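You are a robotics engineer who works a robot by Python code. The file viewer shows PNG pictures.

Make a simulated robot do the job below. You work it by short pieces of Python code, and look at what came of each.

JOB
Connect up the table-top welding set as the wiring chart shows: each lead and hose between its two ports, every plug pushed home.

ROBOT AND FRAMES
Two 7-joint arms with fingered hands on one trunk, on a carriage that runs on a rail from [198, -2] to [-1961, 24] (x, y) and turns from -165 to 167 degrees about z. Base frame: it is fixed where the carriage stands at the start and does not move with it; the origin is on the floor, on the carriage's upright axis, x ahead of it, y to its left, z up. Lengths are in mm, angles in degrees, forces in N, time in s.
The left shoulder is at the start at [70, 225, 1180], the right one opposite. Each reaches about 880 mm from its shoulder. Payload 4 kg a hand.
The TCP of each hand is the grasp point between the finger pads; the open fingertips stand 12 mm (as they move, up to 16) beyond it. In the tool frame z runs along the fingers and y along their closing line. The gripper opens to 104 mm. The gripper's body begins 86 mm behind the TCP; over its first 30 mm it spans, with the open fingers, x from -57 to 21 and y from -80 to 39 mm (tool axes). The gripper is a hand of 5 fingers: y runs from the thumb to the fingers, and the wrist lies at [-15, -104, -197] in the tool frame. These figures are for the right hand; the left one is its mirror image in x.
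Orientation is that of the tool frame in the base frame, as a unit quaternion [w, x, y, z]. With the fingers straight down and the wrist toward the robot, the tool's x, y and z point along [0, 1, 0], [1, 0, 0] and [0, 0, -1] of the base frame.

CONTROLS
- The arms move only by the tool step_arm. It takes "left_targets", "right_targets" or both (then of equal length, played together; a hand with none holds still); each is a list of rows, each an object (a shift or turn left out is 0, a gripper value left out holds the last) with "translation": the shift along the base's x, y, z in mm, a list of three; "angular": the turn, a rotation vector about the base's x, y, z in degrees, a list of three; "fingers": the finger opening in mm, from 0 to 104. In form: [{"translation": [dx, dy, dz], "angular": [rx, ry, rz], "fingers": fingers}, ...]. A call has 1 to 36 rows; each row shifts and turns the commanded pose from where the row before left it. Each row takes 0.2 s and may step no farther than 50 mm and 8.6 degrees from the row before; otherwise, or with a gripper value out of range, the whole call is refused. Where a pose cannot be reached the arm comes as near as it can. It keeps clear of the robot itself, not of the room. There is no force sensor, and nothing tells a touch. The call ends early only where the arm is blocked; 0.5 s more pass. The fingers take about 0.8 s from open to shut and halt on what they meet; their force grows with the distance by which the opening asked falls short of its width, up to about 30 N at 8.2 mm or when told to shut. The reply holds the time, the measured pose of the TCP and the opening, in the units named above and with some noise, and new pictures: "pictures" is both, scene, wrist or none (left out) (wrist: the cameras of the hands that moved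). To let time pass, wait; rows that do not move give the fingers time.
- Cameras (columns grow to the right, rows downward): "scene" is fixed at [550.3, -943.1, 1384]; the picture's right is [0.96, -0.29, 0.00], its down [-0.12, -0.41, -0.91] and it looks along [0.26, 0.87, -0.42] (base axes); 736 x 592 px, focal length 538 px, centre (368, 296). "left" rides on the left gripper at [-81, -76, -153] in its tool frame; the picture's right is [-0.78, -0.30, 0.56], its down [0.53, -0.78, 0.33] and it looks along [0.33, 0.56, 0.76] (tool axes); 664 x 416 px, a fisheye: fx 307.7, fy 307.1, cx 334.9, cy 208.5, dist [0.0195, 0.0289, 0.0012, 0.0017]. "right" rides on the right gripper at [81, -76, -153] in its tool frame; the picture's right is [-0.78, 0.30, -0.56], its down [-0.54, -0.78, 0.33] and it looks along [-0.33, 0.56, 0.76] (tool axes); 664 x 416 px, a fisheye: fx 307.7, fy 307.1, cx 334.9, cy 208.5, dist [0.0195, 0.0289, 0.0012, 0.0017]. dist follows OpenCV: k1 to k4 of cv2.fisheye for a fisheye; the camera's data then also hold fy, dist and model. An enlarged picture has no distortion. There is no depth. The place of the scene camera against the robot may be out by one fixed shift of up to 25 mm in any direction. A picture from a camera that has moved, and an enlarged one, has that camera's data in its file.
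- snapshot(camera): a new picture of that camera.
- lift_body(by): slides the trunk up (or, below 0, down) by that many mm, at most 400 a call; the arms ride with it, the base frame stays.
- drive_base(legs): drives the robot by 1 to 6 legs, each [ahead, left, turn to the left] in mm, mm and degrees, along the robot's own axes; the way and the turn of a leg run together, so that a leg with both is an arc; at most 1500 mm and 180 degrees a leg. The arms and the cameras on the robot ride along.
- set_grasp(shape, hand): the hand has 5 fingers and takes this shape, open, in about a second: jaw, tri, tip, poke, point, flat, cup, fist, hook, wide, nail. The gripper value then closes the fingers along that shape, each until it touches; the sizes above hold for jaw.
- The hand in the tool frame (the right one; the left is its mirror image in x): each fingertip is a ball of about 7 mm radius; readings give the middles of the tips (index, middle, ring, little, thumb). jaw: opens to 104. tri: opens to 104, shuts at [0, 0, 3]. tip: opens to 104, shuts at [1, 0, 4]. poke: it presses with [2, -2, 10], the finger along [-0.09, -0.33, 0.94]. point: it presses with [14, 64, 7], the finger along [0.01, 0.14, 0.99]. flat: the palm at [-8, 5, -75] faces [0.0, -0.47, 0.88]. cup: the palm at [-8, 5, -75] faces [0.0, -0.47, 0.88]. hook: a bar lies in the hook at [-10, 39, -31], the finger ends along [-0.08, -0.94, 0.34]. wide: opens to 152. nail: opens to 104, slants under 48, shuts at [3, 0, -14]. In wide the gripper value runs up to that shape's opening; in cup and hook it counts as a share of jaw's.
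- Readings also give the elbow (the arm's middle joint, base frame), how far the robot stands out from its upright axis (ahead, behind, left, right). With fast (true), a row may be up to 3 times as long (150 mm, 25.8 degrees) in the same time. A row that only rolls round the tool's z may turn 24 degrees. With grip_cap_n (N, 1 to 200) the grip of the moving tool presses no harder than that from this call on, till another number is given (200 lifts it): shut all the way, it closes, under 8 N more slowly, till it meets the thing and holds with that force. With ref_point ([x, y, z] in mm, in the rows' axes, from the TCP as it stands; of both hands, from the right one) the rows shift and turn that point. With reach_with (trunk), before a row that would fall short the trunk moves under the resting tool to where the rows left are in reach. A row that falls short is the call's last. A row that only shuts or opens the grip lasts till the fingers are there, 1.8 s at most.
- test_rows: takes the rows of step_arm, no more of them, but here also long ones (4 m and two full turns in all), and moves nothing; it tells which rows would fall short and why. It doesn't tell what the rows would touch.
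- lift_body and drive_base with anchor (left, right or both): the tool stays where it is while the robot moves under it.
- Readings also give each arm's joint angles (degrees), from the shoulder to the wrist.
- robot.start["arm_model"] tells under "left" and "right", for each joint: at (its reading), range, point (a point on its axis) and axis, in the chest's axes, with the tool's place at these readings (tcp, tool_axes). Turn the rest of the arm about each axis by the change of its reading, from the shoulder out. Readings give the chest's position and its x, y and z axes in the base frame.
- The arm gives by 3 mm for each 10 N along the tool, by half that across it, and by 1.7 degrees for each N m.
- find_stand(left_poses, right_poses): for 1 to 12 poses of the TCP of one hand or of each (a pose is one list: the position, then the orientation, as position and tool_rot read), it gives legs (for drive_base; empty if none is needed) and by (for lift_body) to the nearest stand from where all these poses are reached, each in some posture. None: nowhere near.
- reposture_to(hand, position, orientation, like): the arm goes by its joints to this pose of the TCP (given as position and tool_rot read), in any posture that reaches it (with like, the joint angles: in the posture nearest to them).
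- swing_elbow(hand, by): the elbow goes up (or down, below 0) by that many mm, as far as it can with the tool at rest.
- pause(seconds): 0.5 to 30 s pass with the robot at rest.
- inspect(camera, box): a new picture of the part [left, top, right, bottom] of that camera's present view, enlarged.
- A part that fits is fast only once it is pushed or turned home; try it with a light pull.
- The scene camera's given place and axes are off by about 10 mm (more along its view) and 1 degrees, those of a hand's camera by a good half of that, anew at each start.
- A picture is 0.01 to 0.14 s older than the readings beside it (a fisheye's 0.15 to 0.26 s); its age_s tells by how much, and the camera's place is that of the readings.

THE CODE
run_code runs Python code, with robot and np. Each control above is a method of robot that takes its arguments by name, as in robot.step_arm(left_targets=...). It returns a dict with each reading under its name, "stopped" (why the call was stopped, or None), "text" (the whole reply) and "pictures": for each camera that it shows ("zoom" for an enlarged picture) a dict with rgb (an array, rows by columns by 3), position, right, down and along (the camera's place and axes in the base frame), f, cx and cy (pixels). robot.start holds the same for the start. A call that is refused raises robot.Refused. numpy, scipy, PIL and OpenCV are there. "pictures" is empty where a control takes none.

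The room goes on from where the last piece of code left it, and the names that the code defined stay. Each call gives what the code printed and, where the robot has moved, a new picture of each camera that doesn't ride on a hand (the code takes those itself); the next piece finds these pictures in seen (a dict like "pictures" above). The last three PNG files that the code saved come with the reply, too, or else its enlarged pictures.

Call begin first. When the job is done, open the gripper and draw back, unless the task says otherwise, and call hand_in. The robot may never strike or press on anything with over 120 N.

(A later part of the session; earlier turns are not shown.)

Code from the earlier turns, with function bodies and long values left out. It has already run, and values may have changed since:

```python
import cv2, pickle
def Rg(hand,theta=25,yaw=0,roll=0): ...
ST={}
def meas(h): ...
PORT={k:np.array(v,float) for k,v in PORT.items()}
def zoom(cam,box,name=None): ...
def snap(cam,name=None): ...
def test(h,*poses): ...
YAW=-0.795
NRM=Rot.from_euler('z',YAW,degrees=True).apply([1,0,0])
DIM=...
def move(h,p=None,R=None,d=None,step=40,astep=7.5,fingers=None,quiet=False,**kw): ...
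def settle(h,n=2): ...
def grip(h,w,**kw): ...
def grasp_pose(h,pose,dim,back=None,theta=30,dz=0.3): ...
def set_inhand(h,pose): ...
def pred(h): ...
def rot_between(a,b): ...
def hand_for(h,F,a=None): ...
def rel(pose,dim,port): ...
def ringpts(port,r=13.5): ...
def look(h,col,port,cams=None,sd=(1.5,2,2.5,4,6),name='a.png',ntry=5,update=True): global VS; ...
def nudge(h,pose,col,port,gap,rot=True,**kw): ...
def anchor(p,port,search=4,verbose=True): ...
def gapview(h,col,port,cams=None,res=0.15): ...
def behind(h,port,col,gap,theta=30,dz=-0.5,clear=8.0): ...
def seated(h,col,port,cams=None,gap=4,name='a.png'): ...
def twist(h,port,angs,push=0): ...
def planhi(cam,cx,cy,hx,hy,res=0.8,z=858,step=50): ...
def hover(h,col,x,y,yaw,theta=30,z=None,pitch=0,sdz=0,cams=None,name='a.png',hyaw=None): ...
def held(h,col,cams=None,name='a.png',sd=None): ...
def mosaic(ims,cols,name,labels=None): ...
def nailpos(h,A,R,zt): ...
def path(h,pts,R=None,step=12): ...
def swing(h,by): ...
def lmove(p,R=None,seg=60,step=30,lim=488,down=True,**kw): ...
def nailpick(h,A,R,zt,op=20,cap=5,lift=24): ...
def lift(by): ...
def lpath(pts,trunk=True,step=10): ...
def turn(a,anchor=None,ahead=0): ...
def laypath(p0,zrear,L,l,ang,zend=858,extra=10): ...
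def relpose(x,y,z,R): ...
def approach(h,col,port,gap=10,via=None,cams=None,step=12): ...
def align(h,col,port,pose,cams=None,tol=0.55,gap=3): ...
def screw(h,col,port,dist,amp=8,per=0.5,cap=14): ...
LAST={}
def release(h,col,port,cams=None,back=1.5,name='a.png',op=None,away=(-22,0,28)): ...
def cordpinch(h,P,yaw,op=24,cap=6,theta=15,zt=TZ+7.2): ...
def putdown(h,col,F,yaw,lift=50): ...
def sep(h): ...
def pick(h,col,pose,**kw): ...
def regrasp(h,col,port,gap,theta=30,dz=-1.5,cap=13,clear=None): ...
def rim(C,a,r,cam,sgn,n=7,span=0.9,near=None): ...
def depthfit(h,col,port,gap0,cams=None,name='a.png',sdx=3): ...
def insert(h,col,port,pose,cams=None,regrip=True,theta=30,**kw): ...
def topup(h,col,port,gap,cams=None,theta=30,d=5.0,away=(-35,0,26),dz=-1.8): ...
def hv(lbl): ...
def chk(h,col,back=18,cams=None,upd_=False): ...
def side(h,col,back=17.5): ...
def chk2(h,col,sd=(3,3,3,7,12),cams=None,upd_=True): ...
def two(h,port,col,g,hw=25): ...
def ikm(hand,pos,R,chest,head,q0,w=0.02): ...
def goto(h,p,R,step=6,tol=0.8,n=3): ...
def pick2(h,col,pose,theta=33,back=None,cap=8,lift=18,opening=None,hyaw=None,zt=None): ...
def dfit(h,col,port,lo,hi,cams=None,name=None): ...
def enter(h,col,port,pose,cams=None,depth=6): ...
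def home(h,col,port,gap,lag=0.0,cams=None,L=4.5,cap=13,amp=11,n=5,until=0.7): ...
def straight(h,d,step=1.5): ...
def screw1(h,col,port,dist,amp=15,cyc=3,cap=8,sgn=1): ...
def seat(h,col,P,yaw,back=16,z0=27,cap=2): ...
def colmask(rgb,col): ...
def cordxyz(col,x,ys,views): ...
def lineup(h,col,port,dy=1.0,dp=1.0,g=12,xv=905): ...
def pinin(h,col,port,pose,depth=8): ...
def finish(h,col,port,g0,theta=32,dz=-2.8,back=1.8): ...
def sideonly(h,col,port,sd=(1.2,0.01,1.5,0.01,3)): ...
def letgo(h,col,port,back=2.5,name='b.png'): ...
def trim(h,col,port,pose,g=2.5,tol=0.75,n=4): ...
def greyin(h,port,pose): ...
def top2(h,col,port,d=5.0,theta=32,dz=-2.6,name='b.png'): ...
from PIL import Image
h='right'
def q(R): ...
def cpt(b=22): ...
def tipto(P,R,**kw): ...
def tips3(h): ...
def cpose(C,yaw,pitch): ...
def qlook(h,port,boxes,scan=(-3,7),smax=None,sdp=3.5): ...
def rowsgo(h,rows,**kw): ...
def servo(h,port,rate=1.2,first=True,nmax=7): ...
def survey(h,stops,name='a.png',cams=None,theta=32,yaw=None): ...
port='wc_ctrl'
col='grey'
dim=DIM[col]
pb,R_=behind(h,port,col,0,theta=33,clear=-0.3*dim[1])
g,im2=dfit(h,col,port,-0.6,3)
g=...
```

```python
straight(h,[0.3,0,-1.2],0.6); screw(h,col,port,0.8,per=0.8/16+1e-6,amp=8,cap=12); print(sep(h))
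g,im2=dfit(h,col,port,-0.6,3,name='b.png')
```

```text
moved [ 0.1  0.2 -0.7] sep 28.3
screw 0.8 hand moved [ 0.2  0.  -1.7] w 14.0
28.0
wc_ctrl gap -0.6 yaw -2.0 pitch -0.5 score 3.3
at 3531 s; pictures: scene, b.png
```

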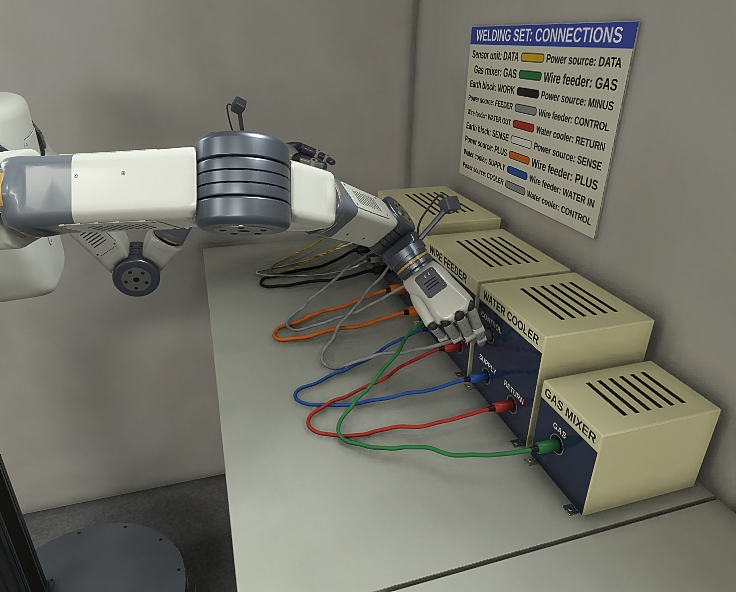

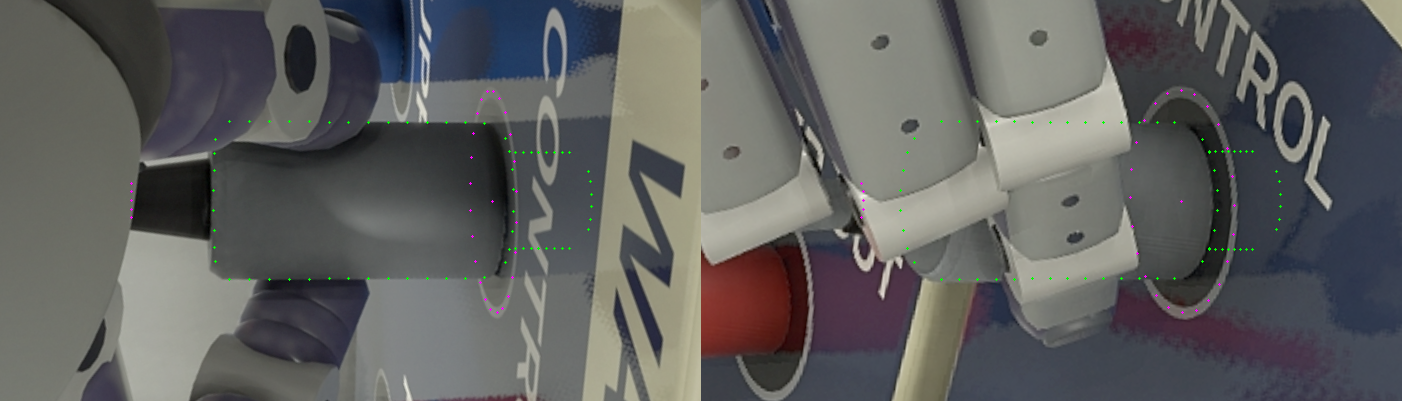

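```python
straight(h,[0.2,-0.8,0],0.6); screw(h,col,port,0.4,per=0.4/8+1e-6,amp=8,cap=12); print(sep(h))
g=letgo(h,col,port,back=0.8,name='b.png')
```

```text
moved [0. 0. 0.] sep 28.0
screw 0.4 hand moved [ 1.  -0.4  1.6] w 14.9
28.2
moved [-0.4 -0.1 -0.4] sep 28.2
width 32.6 [[0.3, 24.4, 4.2], [0.4, -24.1, 3.1]]
wc_ctrl gap 0.4 yaw -1.5 pitch 0.5 score 3.7
at 3541 s; pictures: scene, b.png
```

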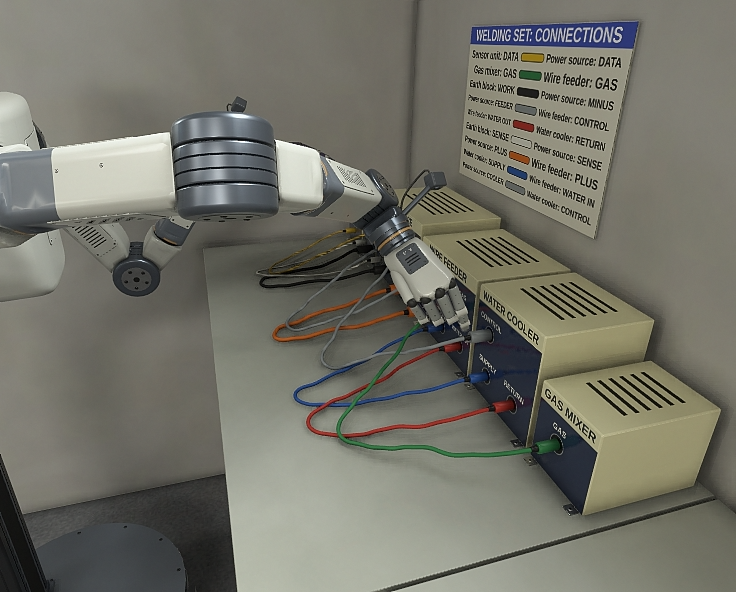

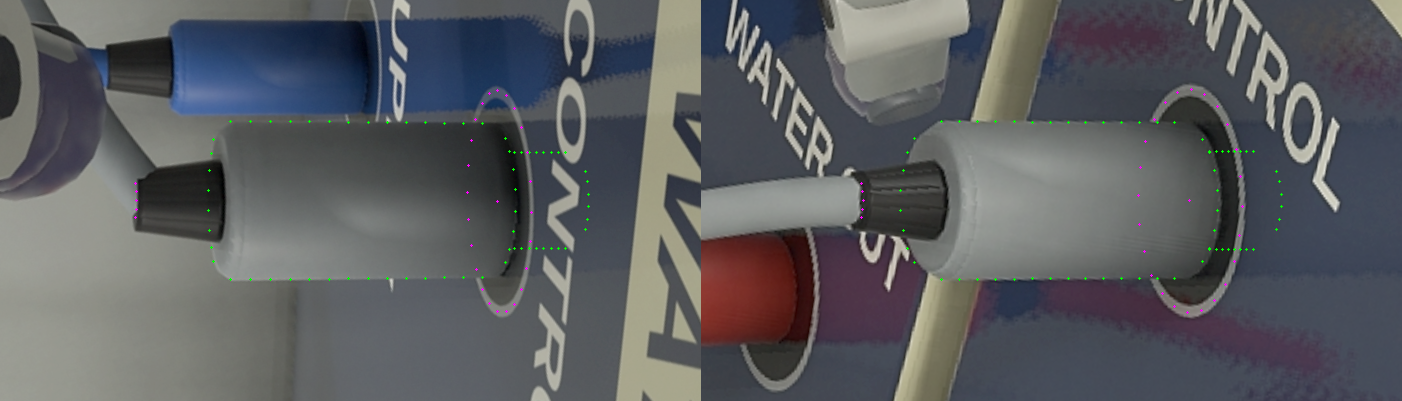

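```python
pb,R_=behind(h,port,col,0,theta=33,clear=-0.3*dim[1]); move(h,pb+[0,0,24],R_,step=12,quiet=True)
regrasp(h,col,port,0.2,theta=33,dz=-3.2,clear=0.3*dim[1],cap=12); print(sep(h))
straight(h,[0.3,-0.9,0],0.6); screw(h,col,port,3.8,per=3.8/24+1e-6,amp=9,cap=12); print(sep(h))
g,im2=dfit(h,col,port,-0.6,3,name='b.png')
```

```text
width 30.3 [[0.0, 20.7, 4.5], [-0.4, -22.2, 3.1]]
regrasp err [-0.8 -0.1 -0.3]
width 14.0 [[0.8, 11.8, 3.9], [0.4, -15.2, 2.6]]
27.0
moved [ 0.2 -0.2 -0.4] sep 27.0
screw 3.8 hand moved [ 2.  -0.1  0. ] w 13.0
28.2
wc_ctrl gap -0.6 yaw 1.0 pitch 2.5 score 4.0
at 3560 s; pictures: scene, b.png
```

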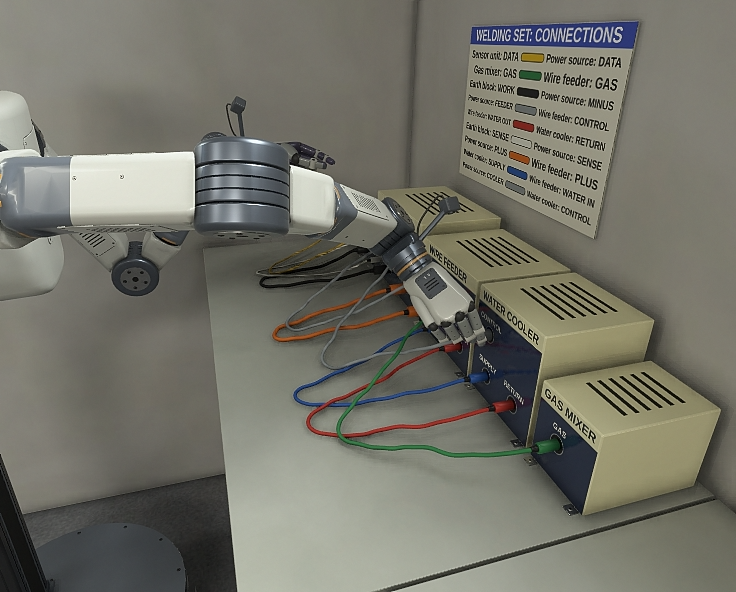

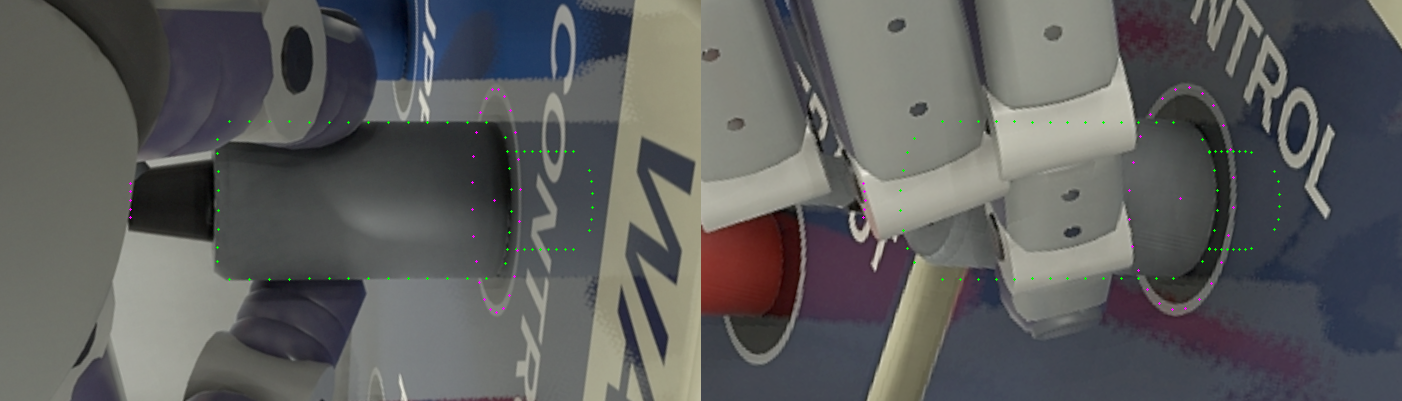

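```python
g=letgo(h,col,port,back=0.5,name='b.png')
```

```text
moved [0. 0. 0.] sep 28.2
width 35.1 [[0.8, 24.7, 4.4], [0.1, -24.3, 2.5]]
wc_ctrl gap 0.1 yaw 0.0 pitch 0.0 score 3.6
at 3566 s; pictures: scene, b.png
```

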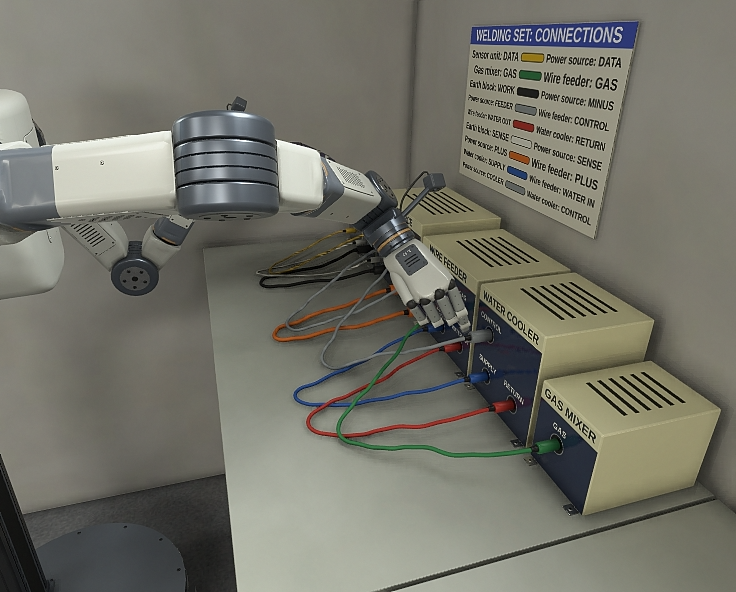

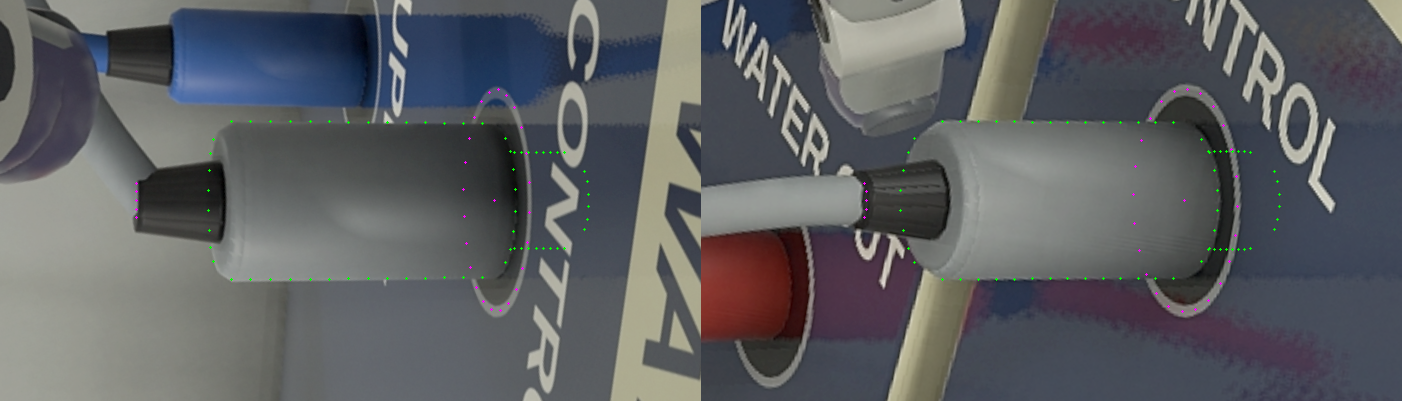

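```python
move(h,[880,-282,1040],step=15,quiet=True); move(h,[800,-260,1090],Rg(h,40,0),step=25,quiet=True); turn(-12)
R_=Rg('left',38,-5); print(test('left',([840,200,1100],Rg('left',55,-20)),([865,330,1040],R_),([865,410,1030],R_)))
move('left',[840,200,1100],Rg('left',55,-20),step=25,astep=6,quiet=True); print(ST['left_elbow'],ST['left_joint angles'])
move('left',[865,300,1045],R_,step=25,astep=6,quiet=True); print(ST['left_elbow'],ST['left_joint angles'])
```

```text
base [192.7, -3.6, -4.6] L [ 851.3   66.7 1150.9] [458.1, 220.4, 930.2] R [ 733.3 -383.2 1087.2] [434.5, -502.3, 1311.5]
every row is in reach
[481.1, 270.9, 950.1] [32.4, 13.3, -14.2, 119.5, -18.2, -97.3, 97.9]
[504.8, 294.8, 976.1] [38.0, 17.5, -10.5, 102.6, -19.6, -105.2, 95.7]
at 3572 s; pictures: scene
```

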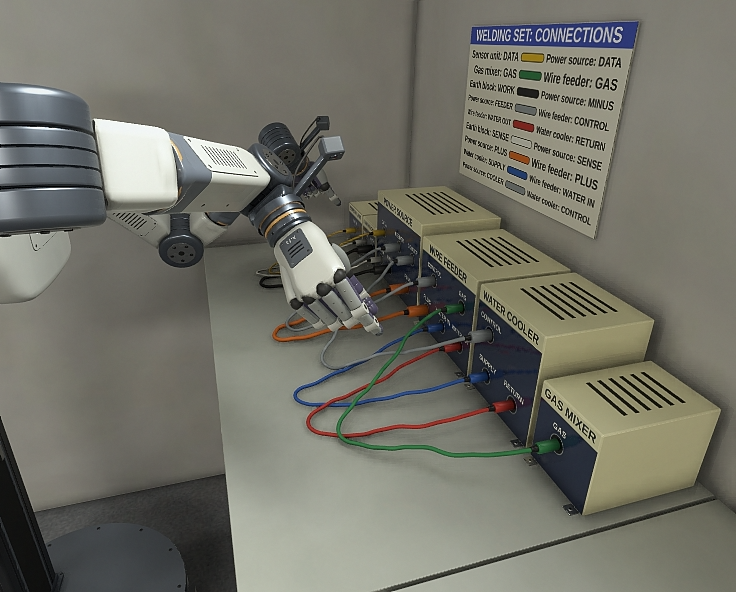

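```python
move(h,[640,-470,1080],Rg(h,35,-15),step=25,quiet=True); print(ST['right_joint angles'],ST['right_elbow'])
survey('left',[([875,205,1025],['ps_minus']),([875,330,1000],['eb_work']),([875,385,990],['eb_sense']),([880,450,985],['su_data'])],theta=36)
print(ST['left_elbow'])
```

```text
[121.6, 73.7, -122.2, 129.1, -129.2, 104.1, -18.5] [318.0, -560.5, 1268.9]
ps_minus gap -0.1 yaw -0.5 pitch 0.5 score 1.8
eb_work gap -0.6 yaw -0.5 pitch 0.5 score 1.8
eb_sense gap 0.4 yaw 0.5 pitch 0.5 score 4.0
su_data gap 0.2 yaw 0.5 pitch 0.0 score 4.2
[468.3, 361.2, 977.2]
at 3584 s; pictures: scene, a.png
```

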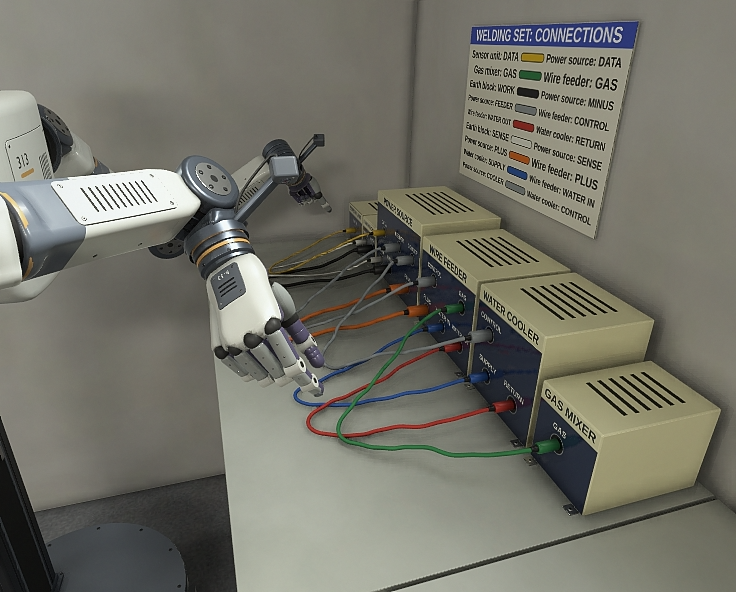

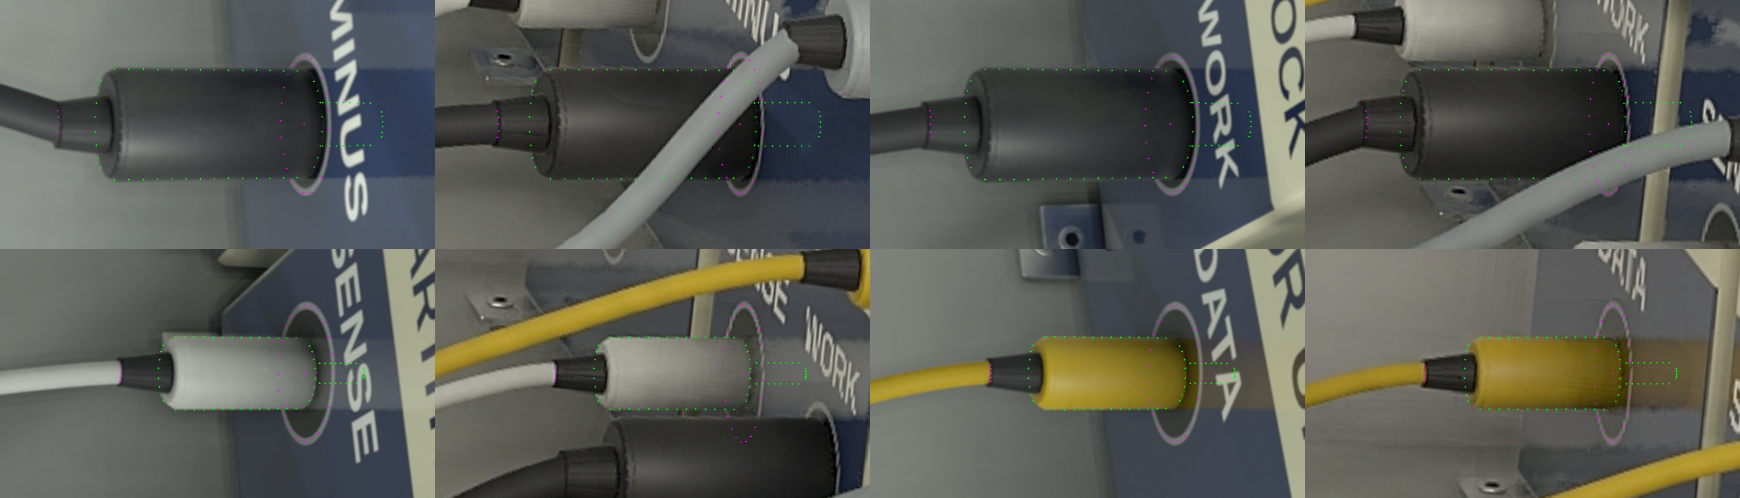

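```python
hl='left'; ims=[]
for P in ([905,390,945],[912,380,935]):
    move(hl,[895,390,975],Rg(hl,30,YAW),step=15,quiet=True); move(hl,P,step=10,quiet=True); settle(hl)
    g,im=dfit(hl,'white','eb_sense',-0.6,2.5); ims+=im
mosaic(ims,2,'a.png'); print(ST['left_elbow'],ST['left_joint angles'])
```

```text
eb_sense gap 0.5 yaw 0.5 pitch 0.5 score 4.1
eb_sense gap 0.4 yaw 0.0 pitch 1.0 score 4.1
[500.2, 312.0, 977.3] [37.9, 19.9, -7.4, 79.0, -18.0, -90.2, 98.1]
at 3591 s; pictures: scene, a.png
```

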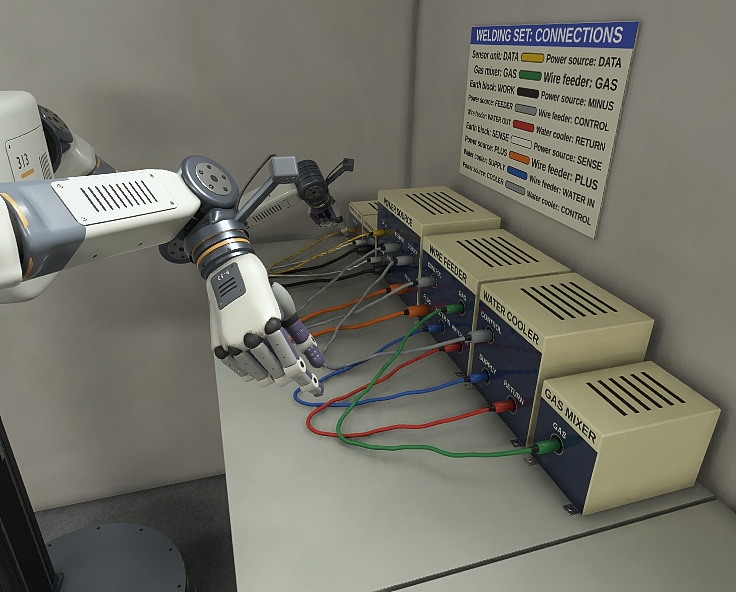

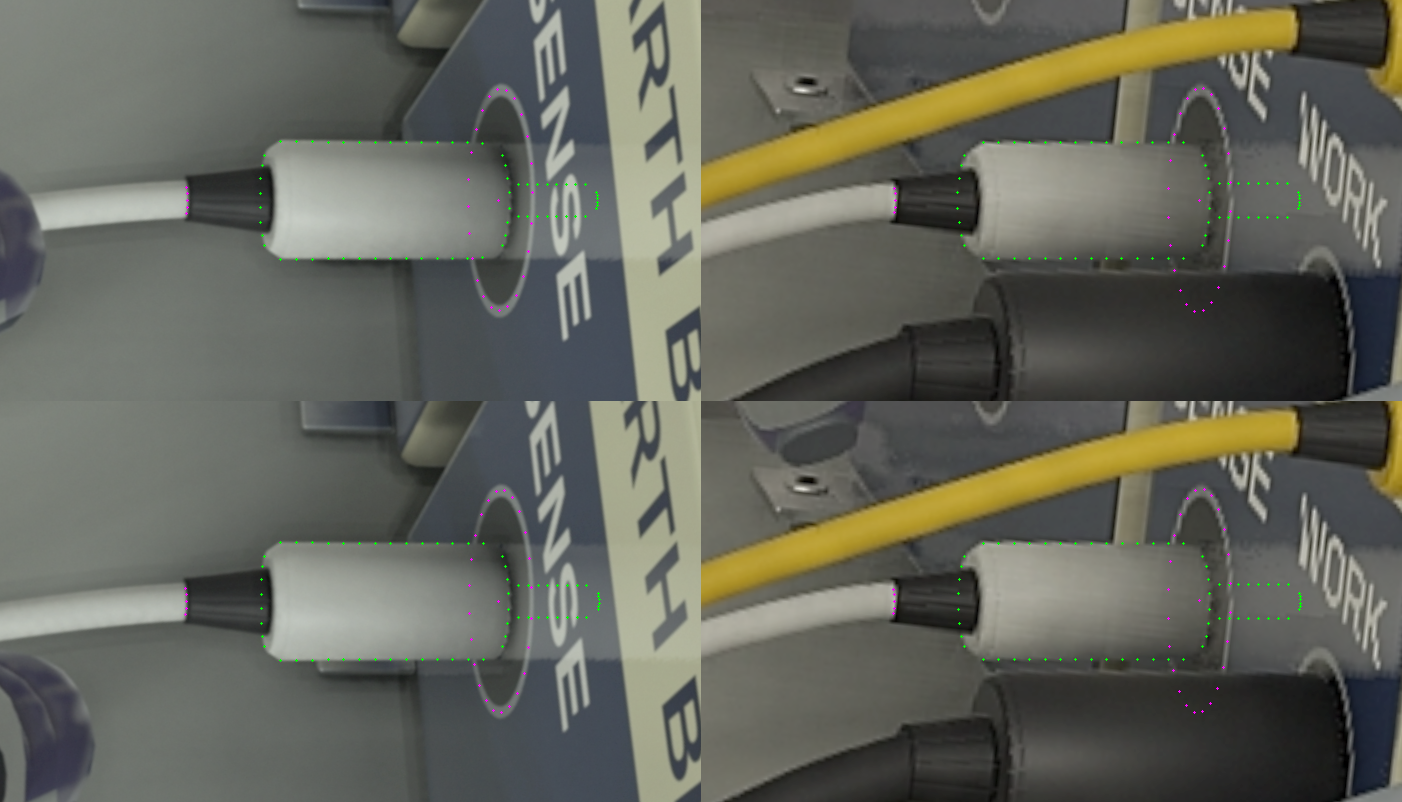

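```python
port='eb_sense'; col='white'; dim=DIM[col]
pb,R_=behind(hl,port,col,0,theta=33,clear=-0.3*dim[1]); move(hl,pb+[0,0,26],R_,step=10,fingers=2*dim[0]+11,quiet=True)
regrasp(hl,col,port,0.3,theta=33,dz=-2.6,clear=0.3*dim[1],cap=12); print(sep(hl))
screw(hl,col,port,4.5,per=4.5/24+1e-6,amp=11,cap=13); print(sep(hl))
g,im2=dfit(hl,col,port,-0.6,3,name='b.png')
```

```text
width 24.2 [[0.9, 19.2, 4.1], [0.2, -19.8, 2.3]]
regrasp err [-0.8  0.1 -0.7]
width 10.7 [[-1.2, 11.9, 4.2], [0.4, -10.2, 2.8]]
23.299999999999997
screw 4.5 hand moved [ 2.9 -0.6 -1.2] w 11.0
22.2
eb_sense gap 0.0 yaw -0.5 pitch -1.0 score 4.2
at 3610 s; pictures: scene, b.png
```

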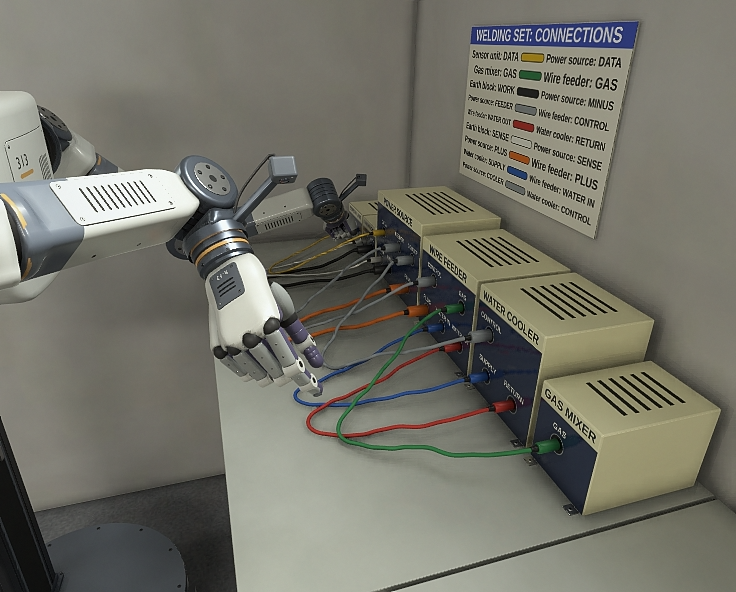

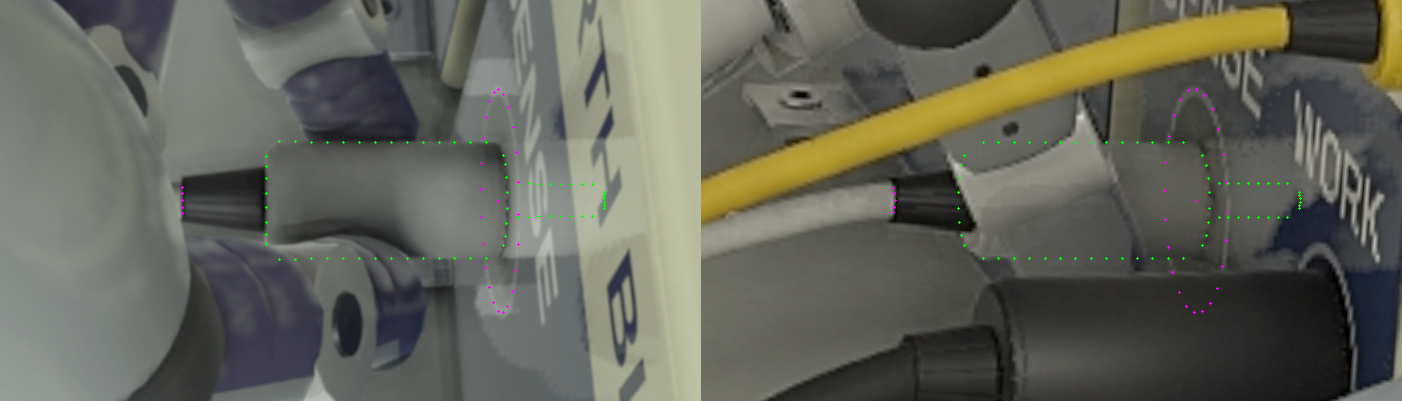

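```python
straight(hl,-NRM*0.8); grip(hl,26); move(hl,d=[-2,0,22],step=8,quiet=True); move(hl,PORT[port]+[-62,0,42],Rg(hl,30,YAW),step=10,astep=4,quiet=True); settle(hl)
g,im1=dfit(hl,col,port,-0.6,3)
move(hl,[905,440,965],step=15,quiet=True); move(hl,[912,470,945],step=10,quiet=True); settle(hl)
g,im2=dfit(hl,'yellow','su_data',-0.6,3); mosaic(im1+im2,2,'a.png'); print(ST['left_elbow'])
```

```text
moved [-0.3 -0.2  0.1] sep 22.2
width 26.3 [[-0.1, 20.3, 3.8], [-0.2, -20.8, 3.4]]
eb_sense gap 0.2 yaw -0.5 pitch -1.0 score 4.0
su_data gap 0.1 yaw 0.5 pitch 0.0 score 4.3
[498.6, 355.8, 998.0]
at 3620 s; pictures: scene, a.png
```

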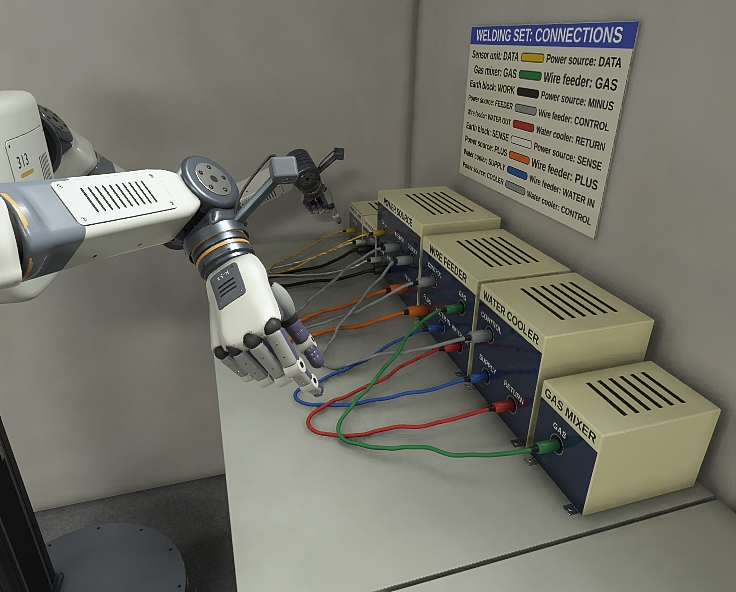

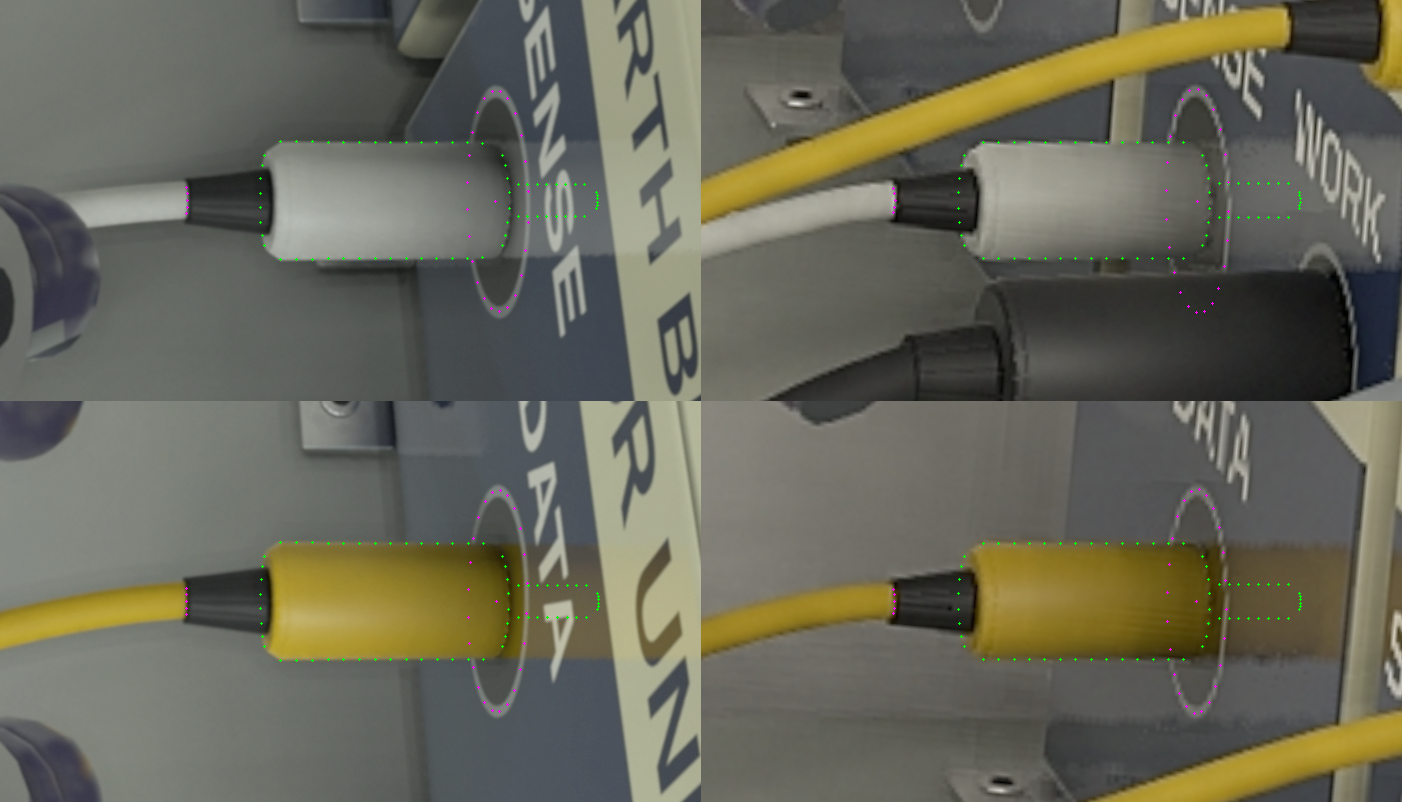

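```python
move(hl,[870,440,1030],Rg(hl,38,-5),step=20,quiet=True); move(hl,[780,320,1130],Rg(hl,60,-15),step=25,astep=6,quiet=True); print(ST['left_elbow'])
move(h,[800,-420,1050],Rg(h,32,0),step=25,quiet=True)
survey(h,[([875,-476,1010],['gm_gas']),([875,-300,1028],['wc_ctrl']),([875,-200,1028],['wf_gas'])],name='c.png')
move(h,[700,-170,1120],Rg(h,55,20),step=25,astep=6,quiet=True); settle(h)
Image.fromarray(snap(h)['rgb']).resize((1328,832),Image.LANCZOS).save('a.png')
move(h,[640,-430,1130],Rg(h,55,-10),step=25,astep=6,quiet=True)
v1=zoom('scene',[450,10,650,250]); v2=zoom('scene',[240,190,480,400])
mosaic([cv2.resize(v1['rgb'],(700,int(700*v1['rgb'].shape[0]/v1['rgb'].shape[1])))[:840],cv2.resize(v2['rgb'],(960,840))],2,'b.png') if False else Image.fromarray(np.hstack([cv2.resize(v1['rgb'],(700,840)),cv2.resize(v2['rgb'],(960,840))])).save('b.png')
```

```text
[430.6, 344.7, 944.0]
gm_gas gap 0.1 yaw -0.5 pitch 0.0 score 3.4
wc_ctrl gap 0.2 yaw -0.5 pitch 0.0 score 3.7
wf_gas gap -0.1 yaw 0.5 pitch -0.5 score 3.0
at 3639 s; pictures: scene, c.png, a.png, b.png
```

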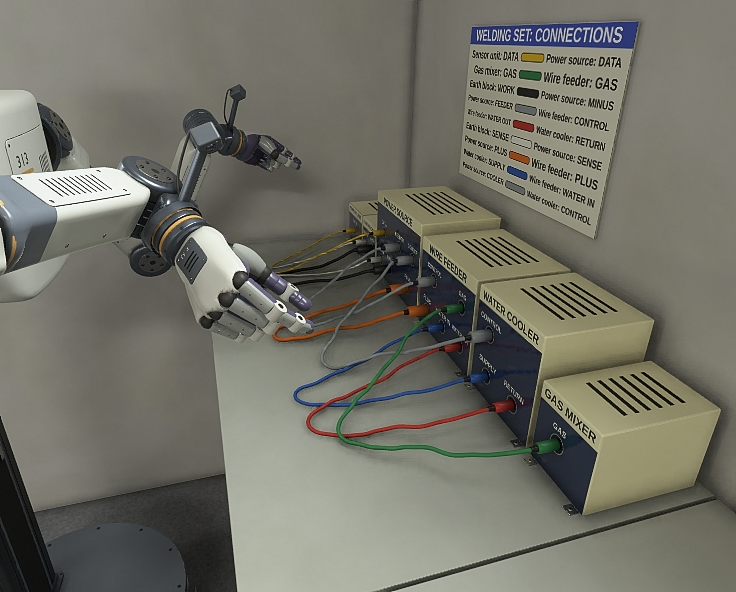

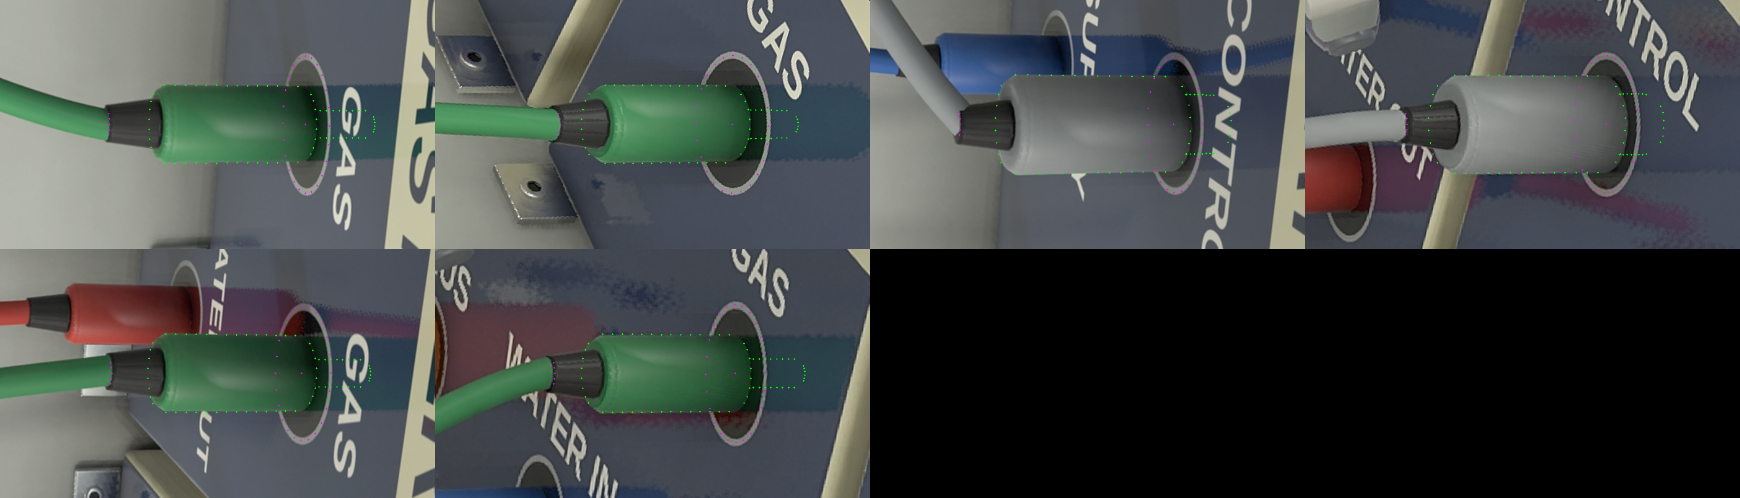

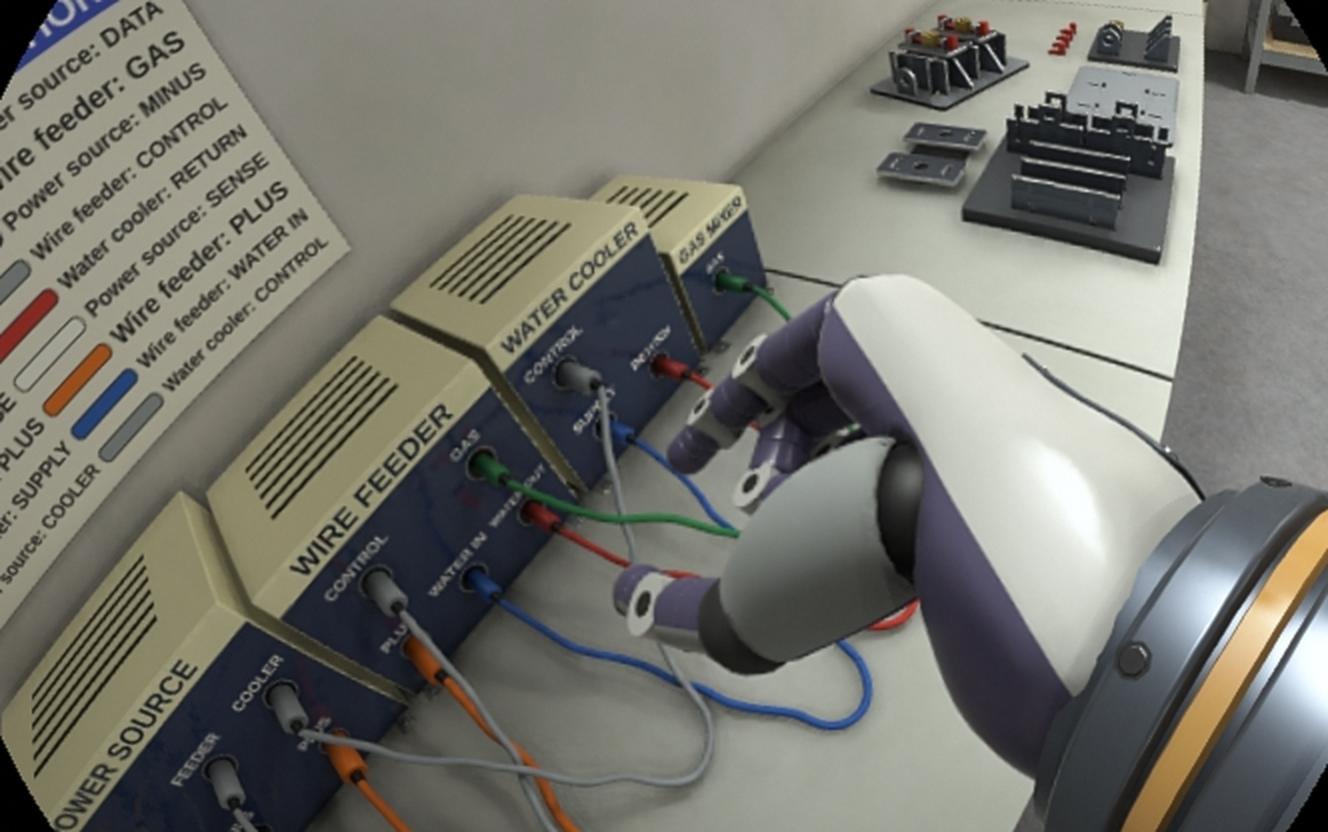

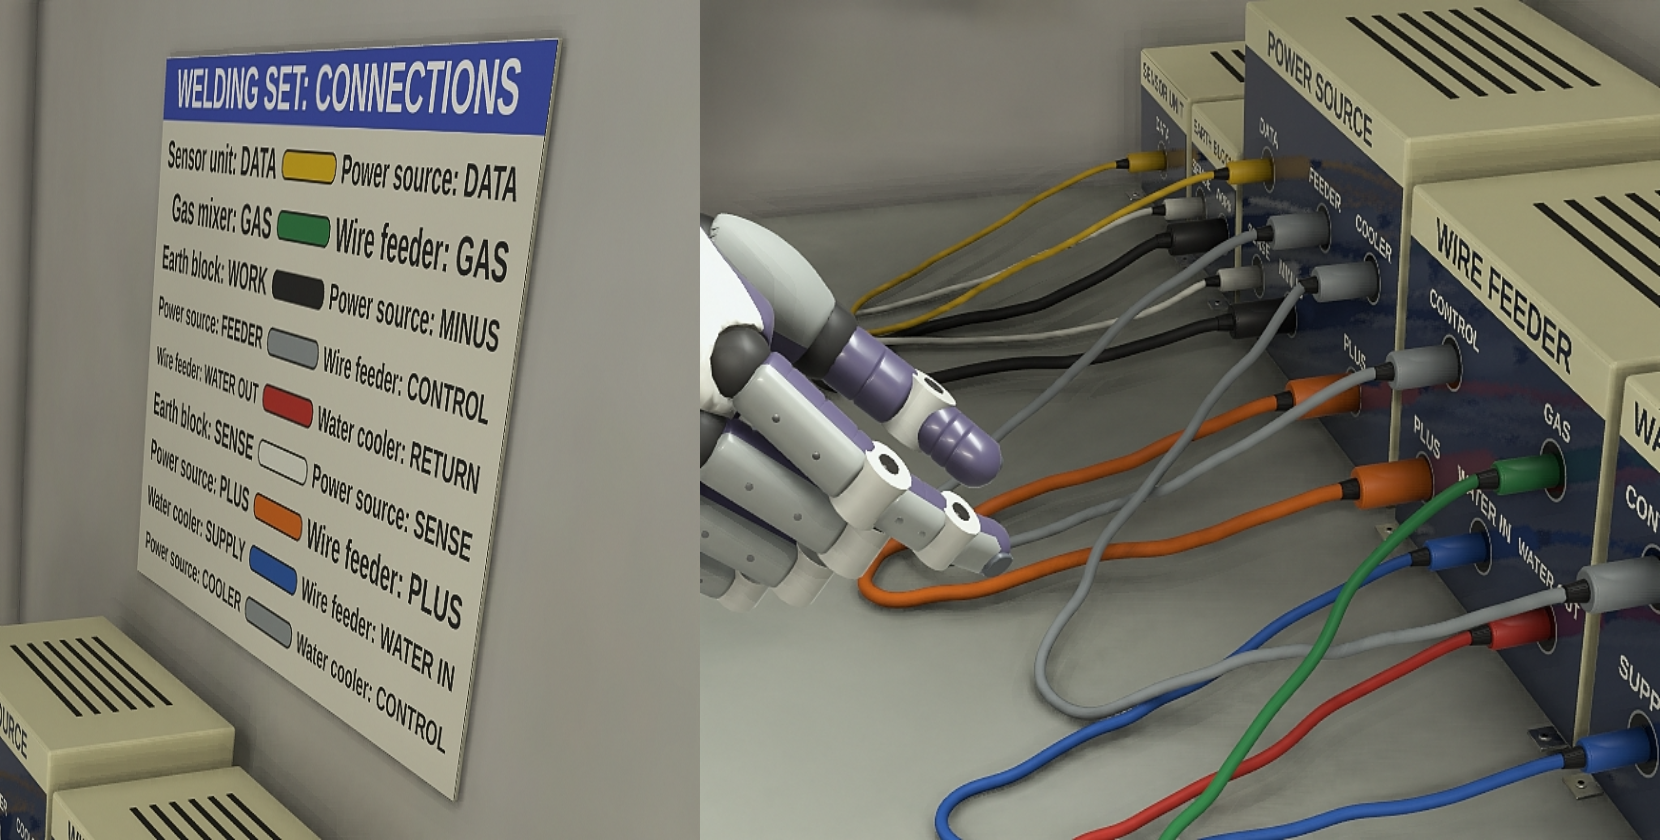

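```python
grip(h,90,grip_cap_n=200); grip(hl,90,grip_cap_n=200)
turn(0,ahead=-190); robot.pause(seconds=5)
v=zoom('scene',[230,170,610,500]); Image.fromarray(cv2.resize(v['rgb'],None,fx=1.9,fy=1.9,interpolation=cv2.INTER_CUBIC)).save('a.png')
print(meas('left')[0],meas('right')[0],ST['left_width'],ST['right_width'])
```

```text
width 88.8 [[-0.3, 51.6, 4.0], [0.1, -53.5, 2.6]]
width 92.5 [[0.0, 51.5, 3.6], [0.5, -53.2, 3.9]]
base [0.7, -0.6, -4.5] L [ 586.5  325.4 1129.2] [238.2, 347.3, 943.8] R [ 449.8 -425.2 1128. ] [125.6, -558.8, 1276.2]
[ 586.5  325.4 1129.2] [ 449.8 -425.2 1128. ] 92.7 88.9
at 3648 s; pictures: scene, a.png
```

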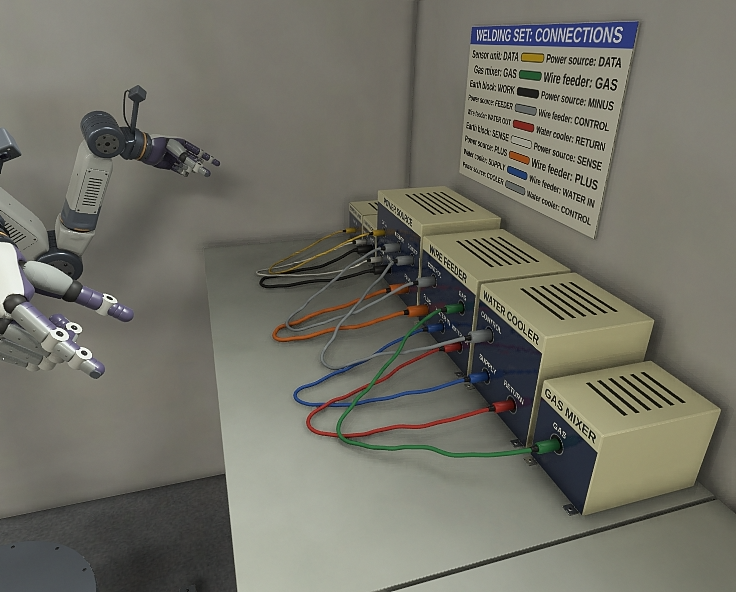

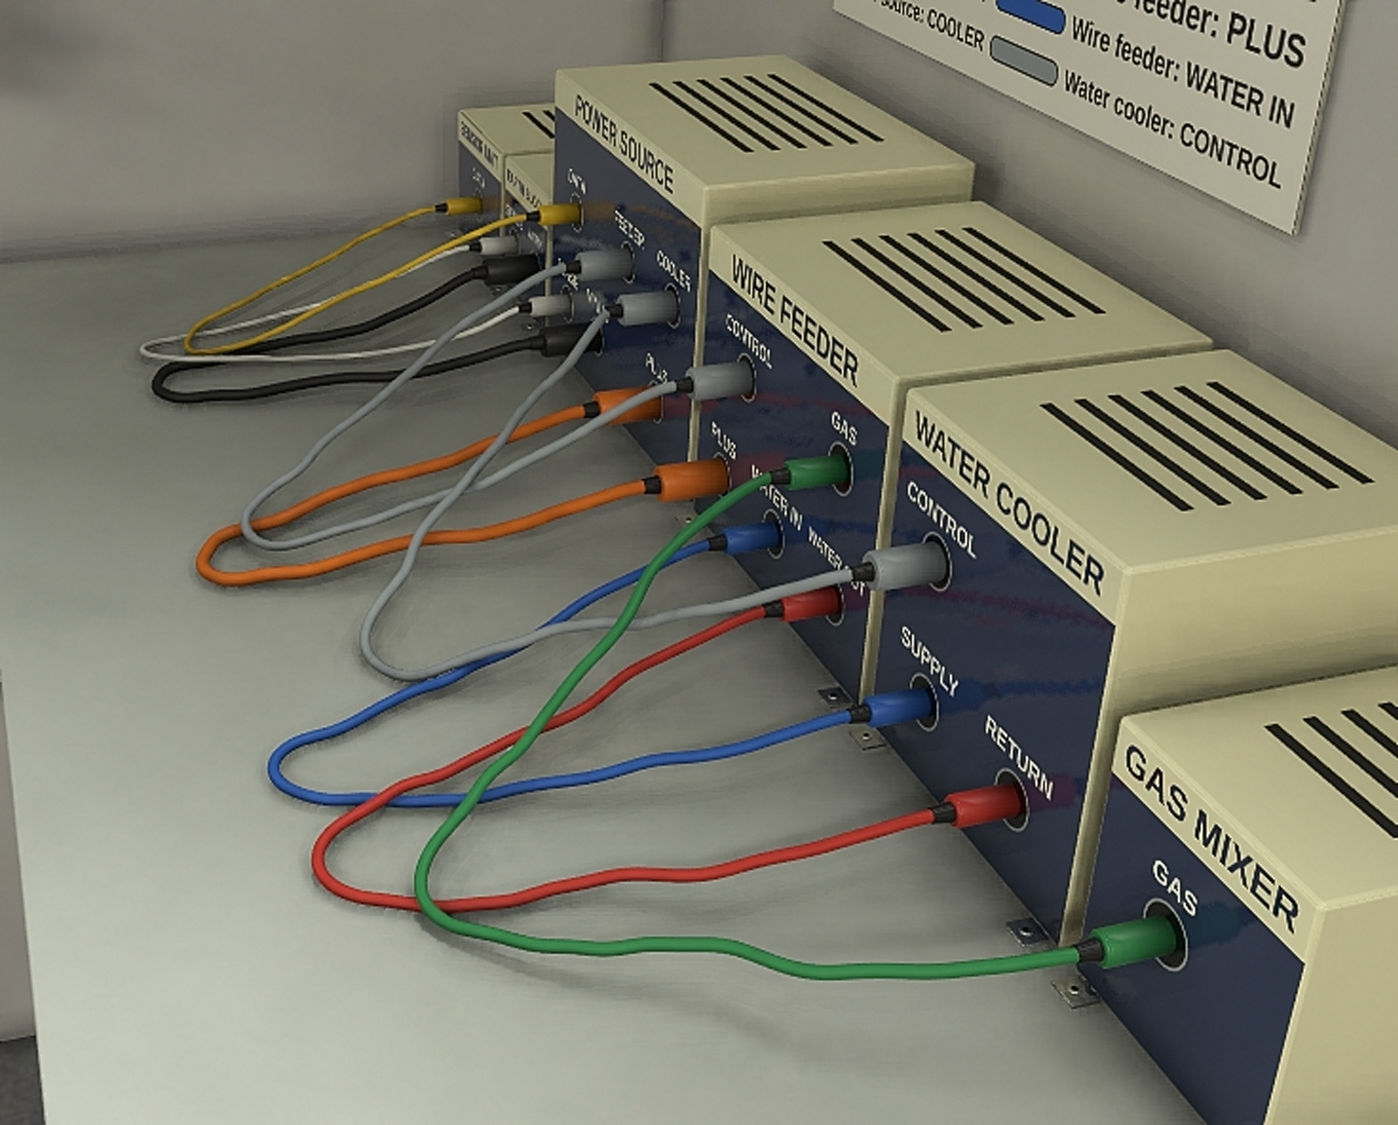

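Request:
hand_in()

```text
Handed in.
```

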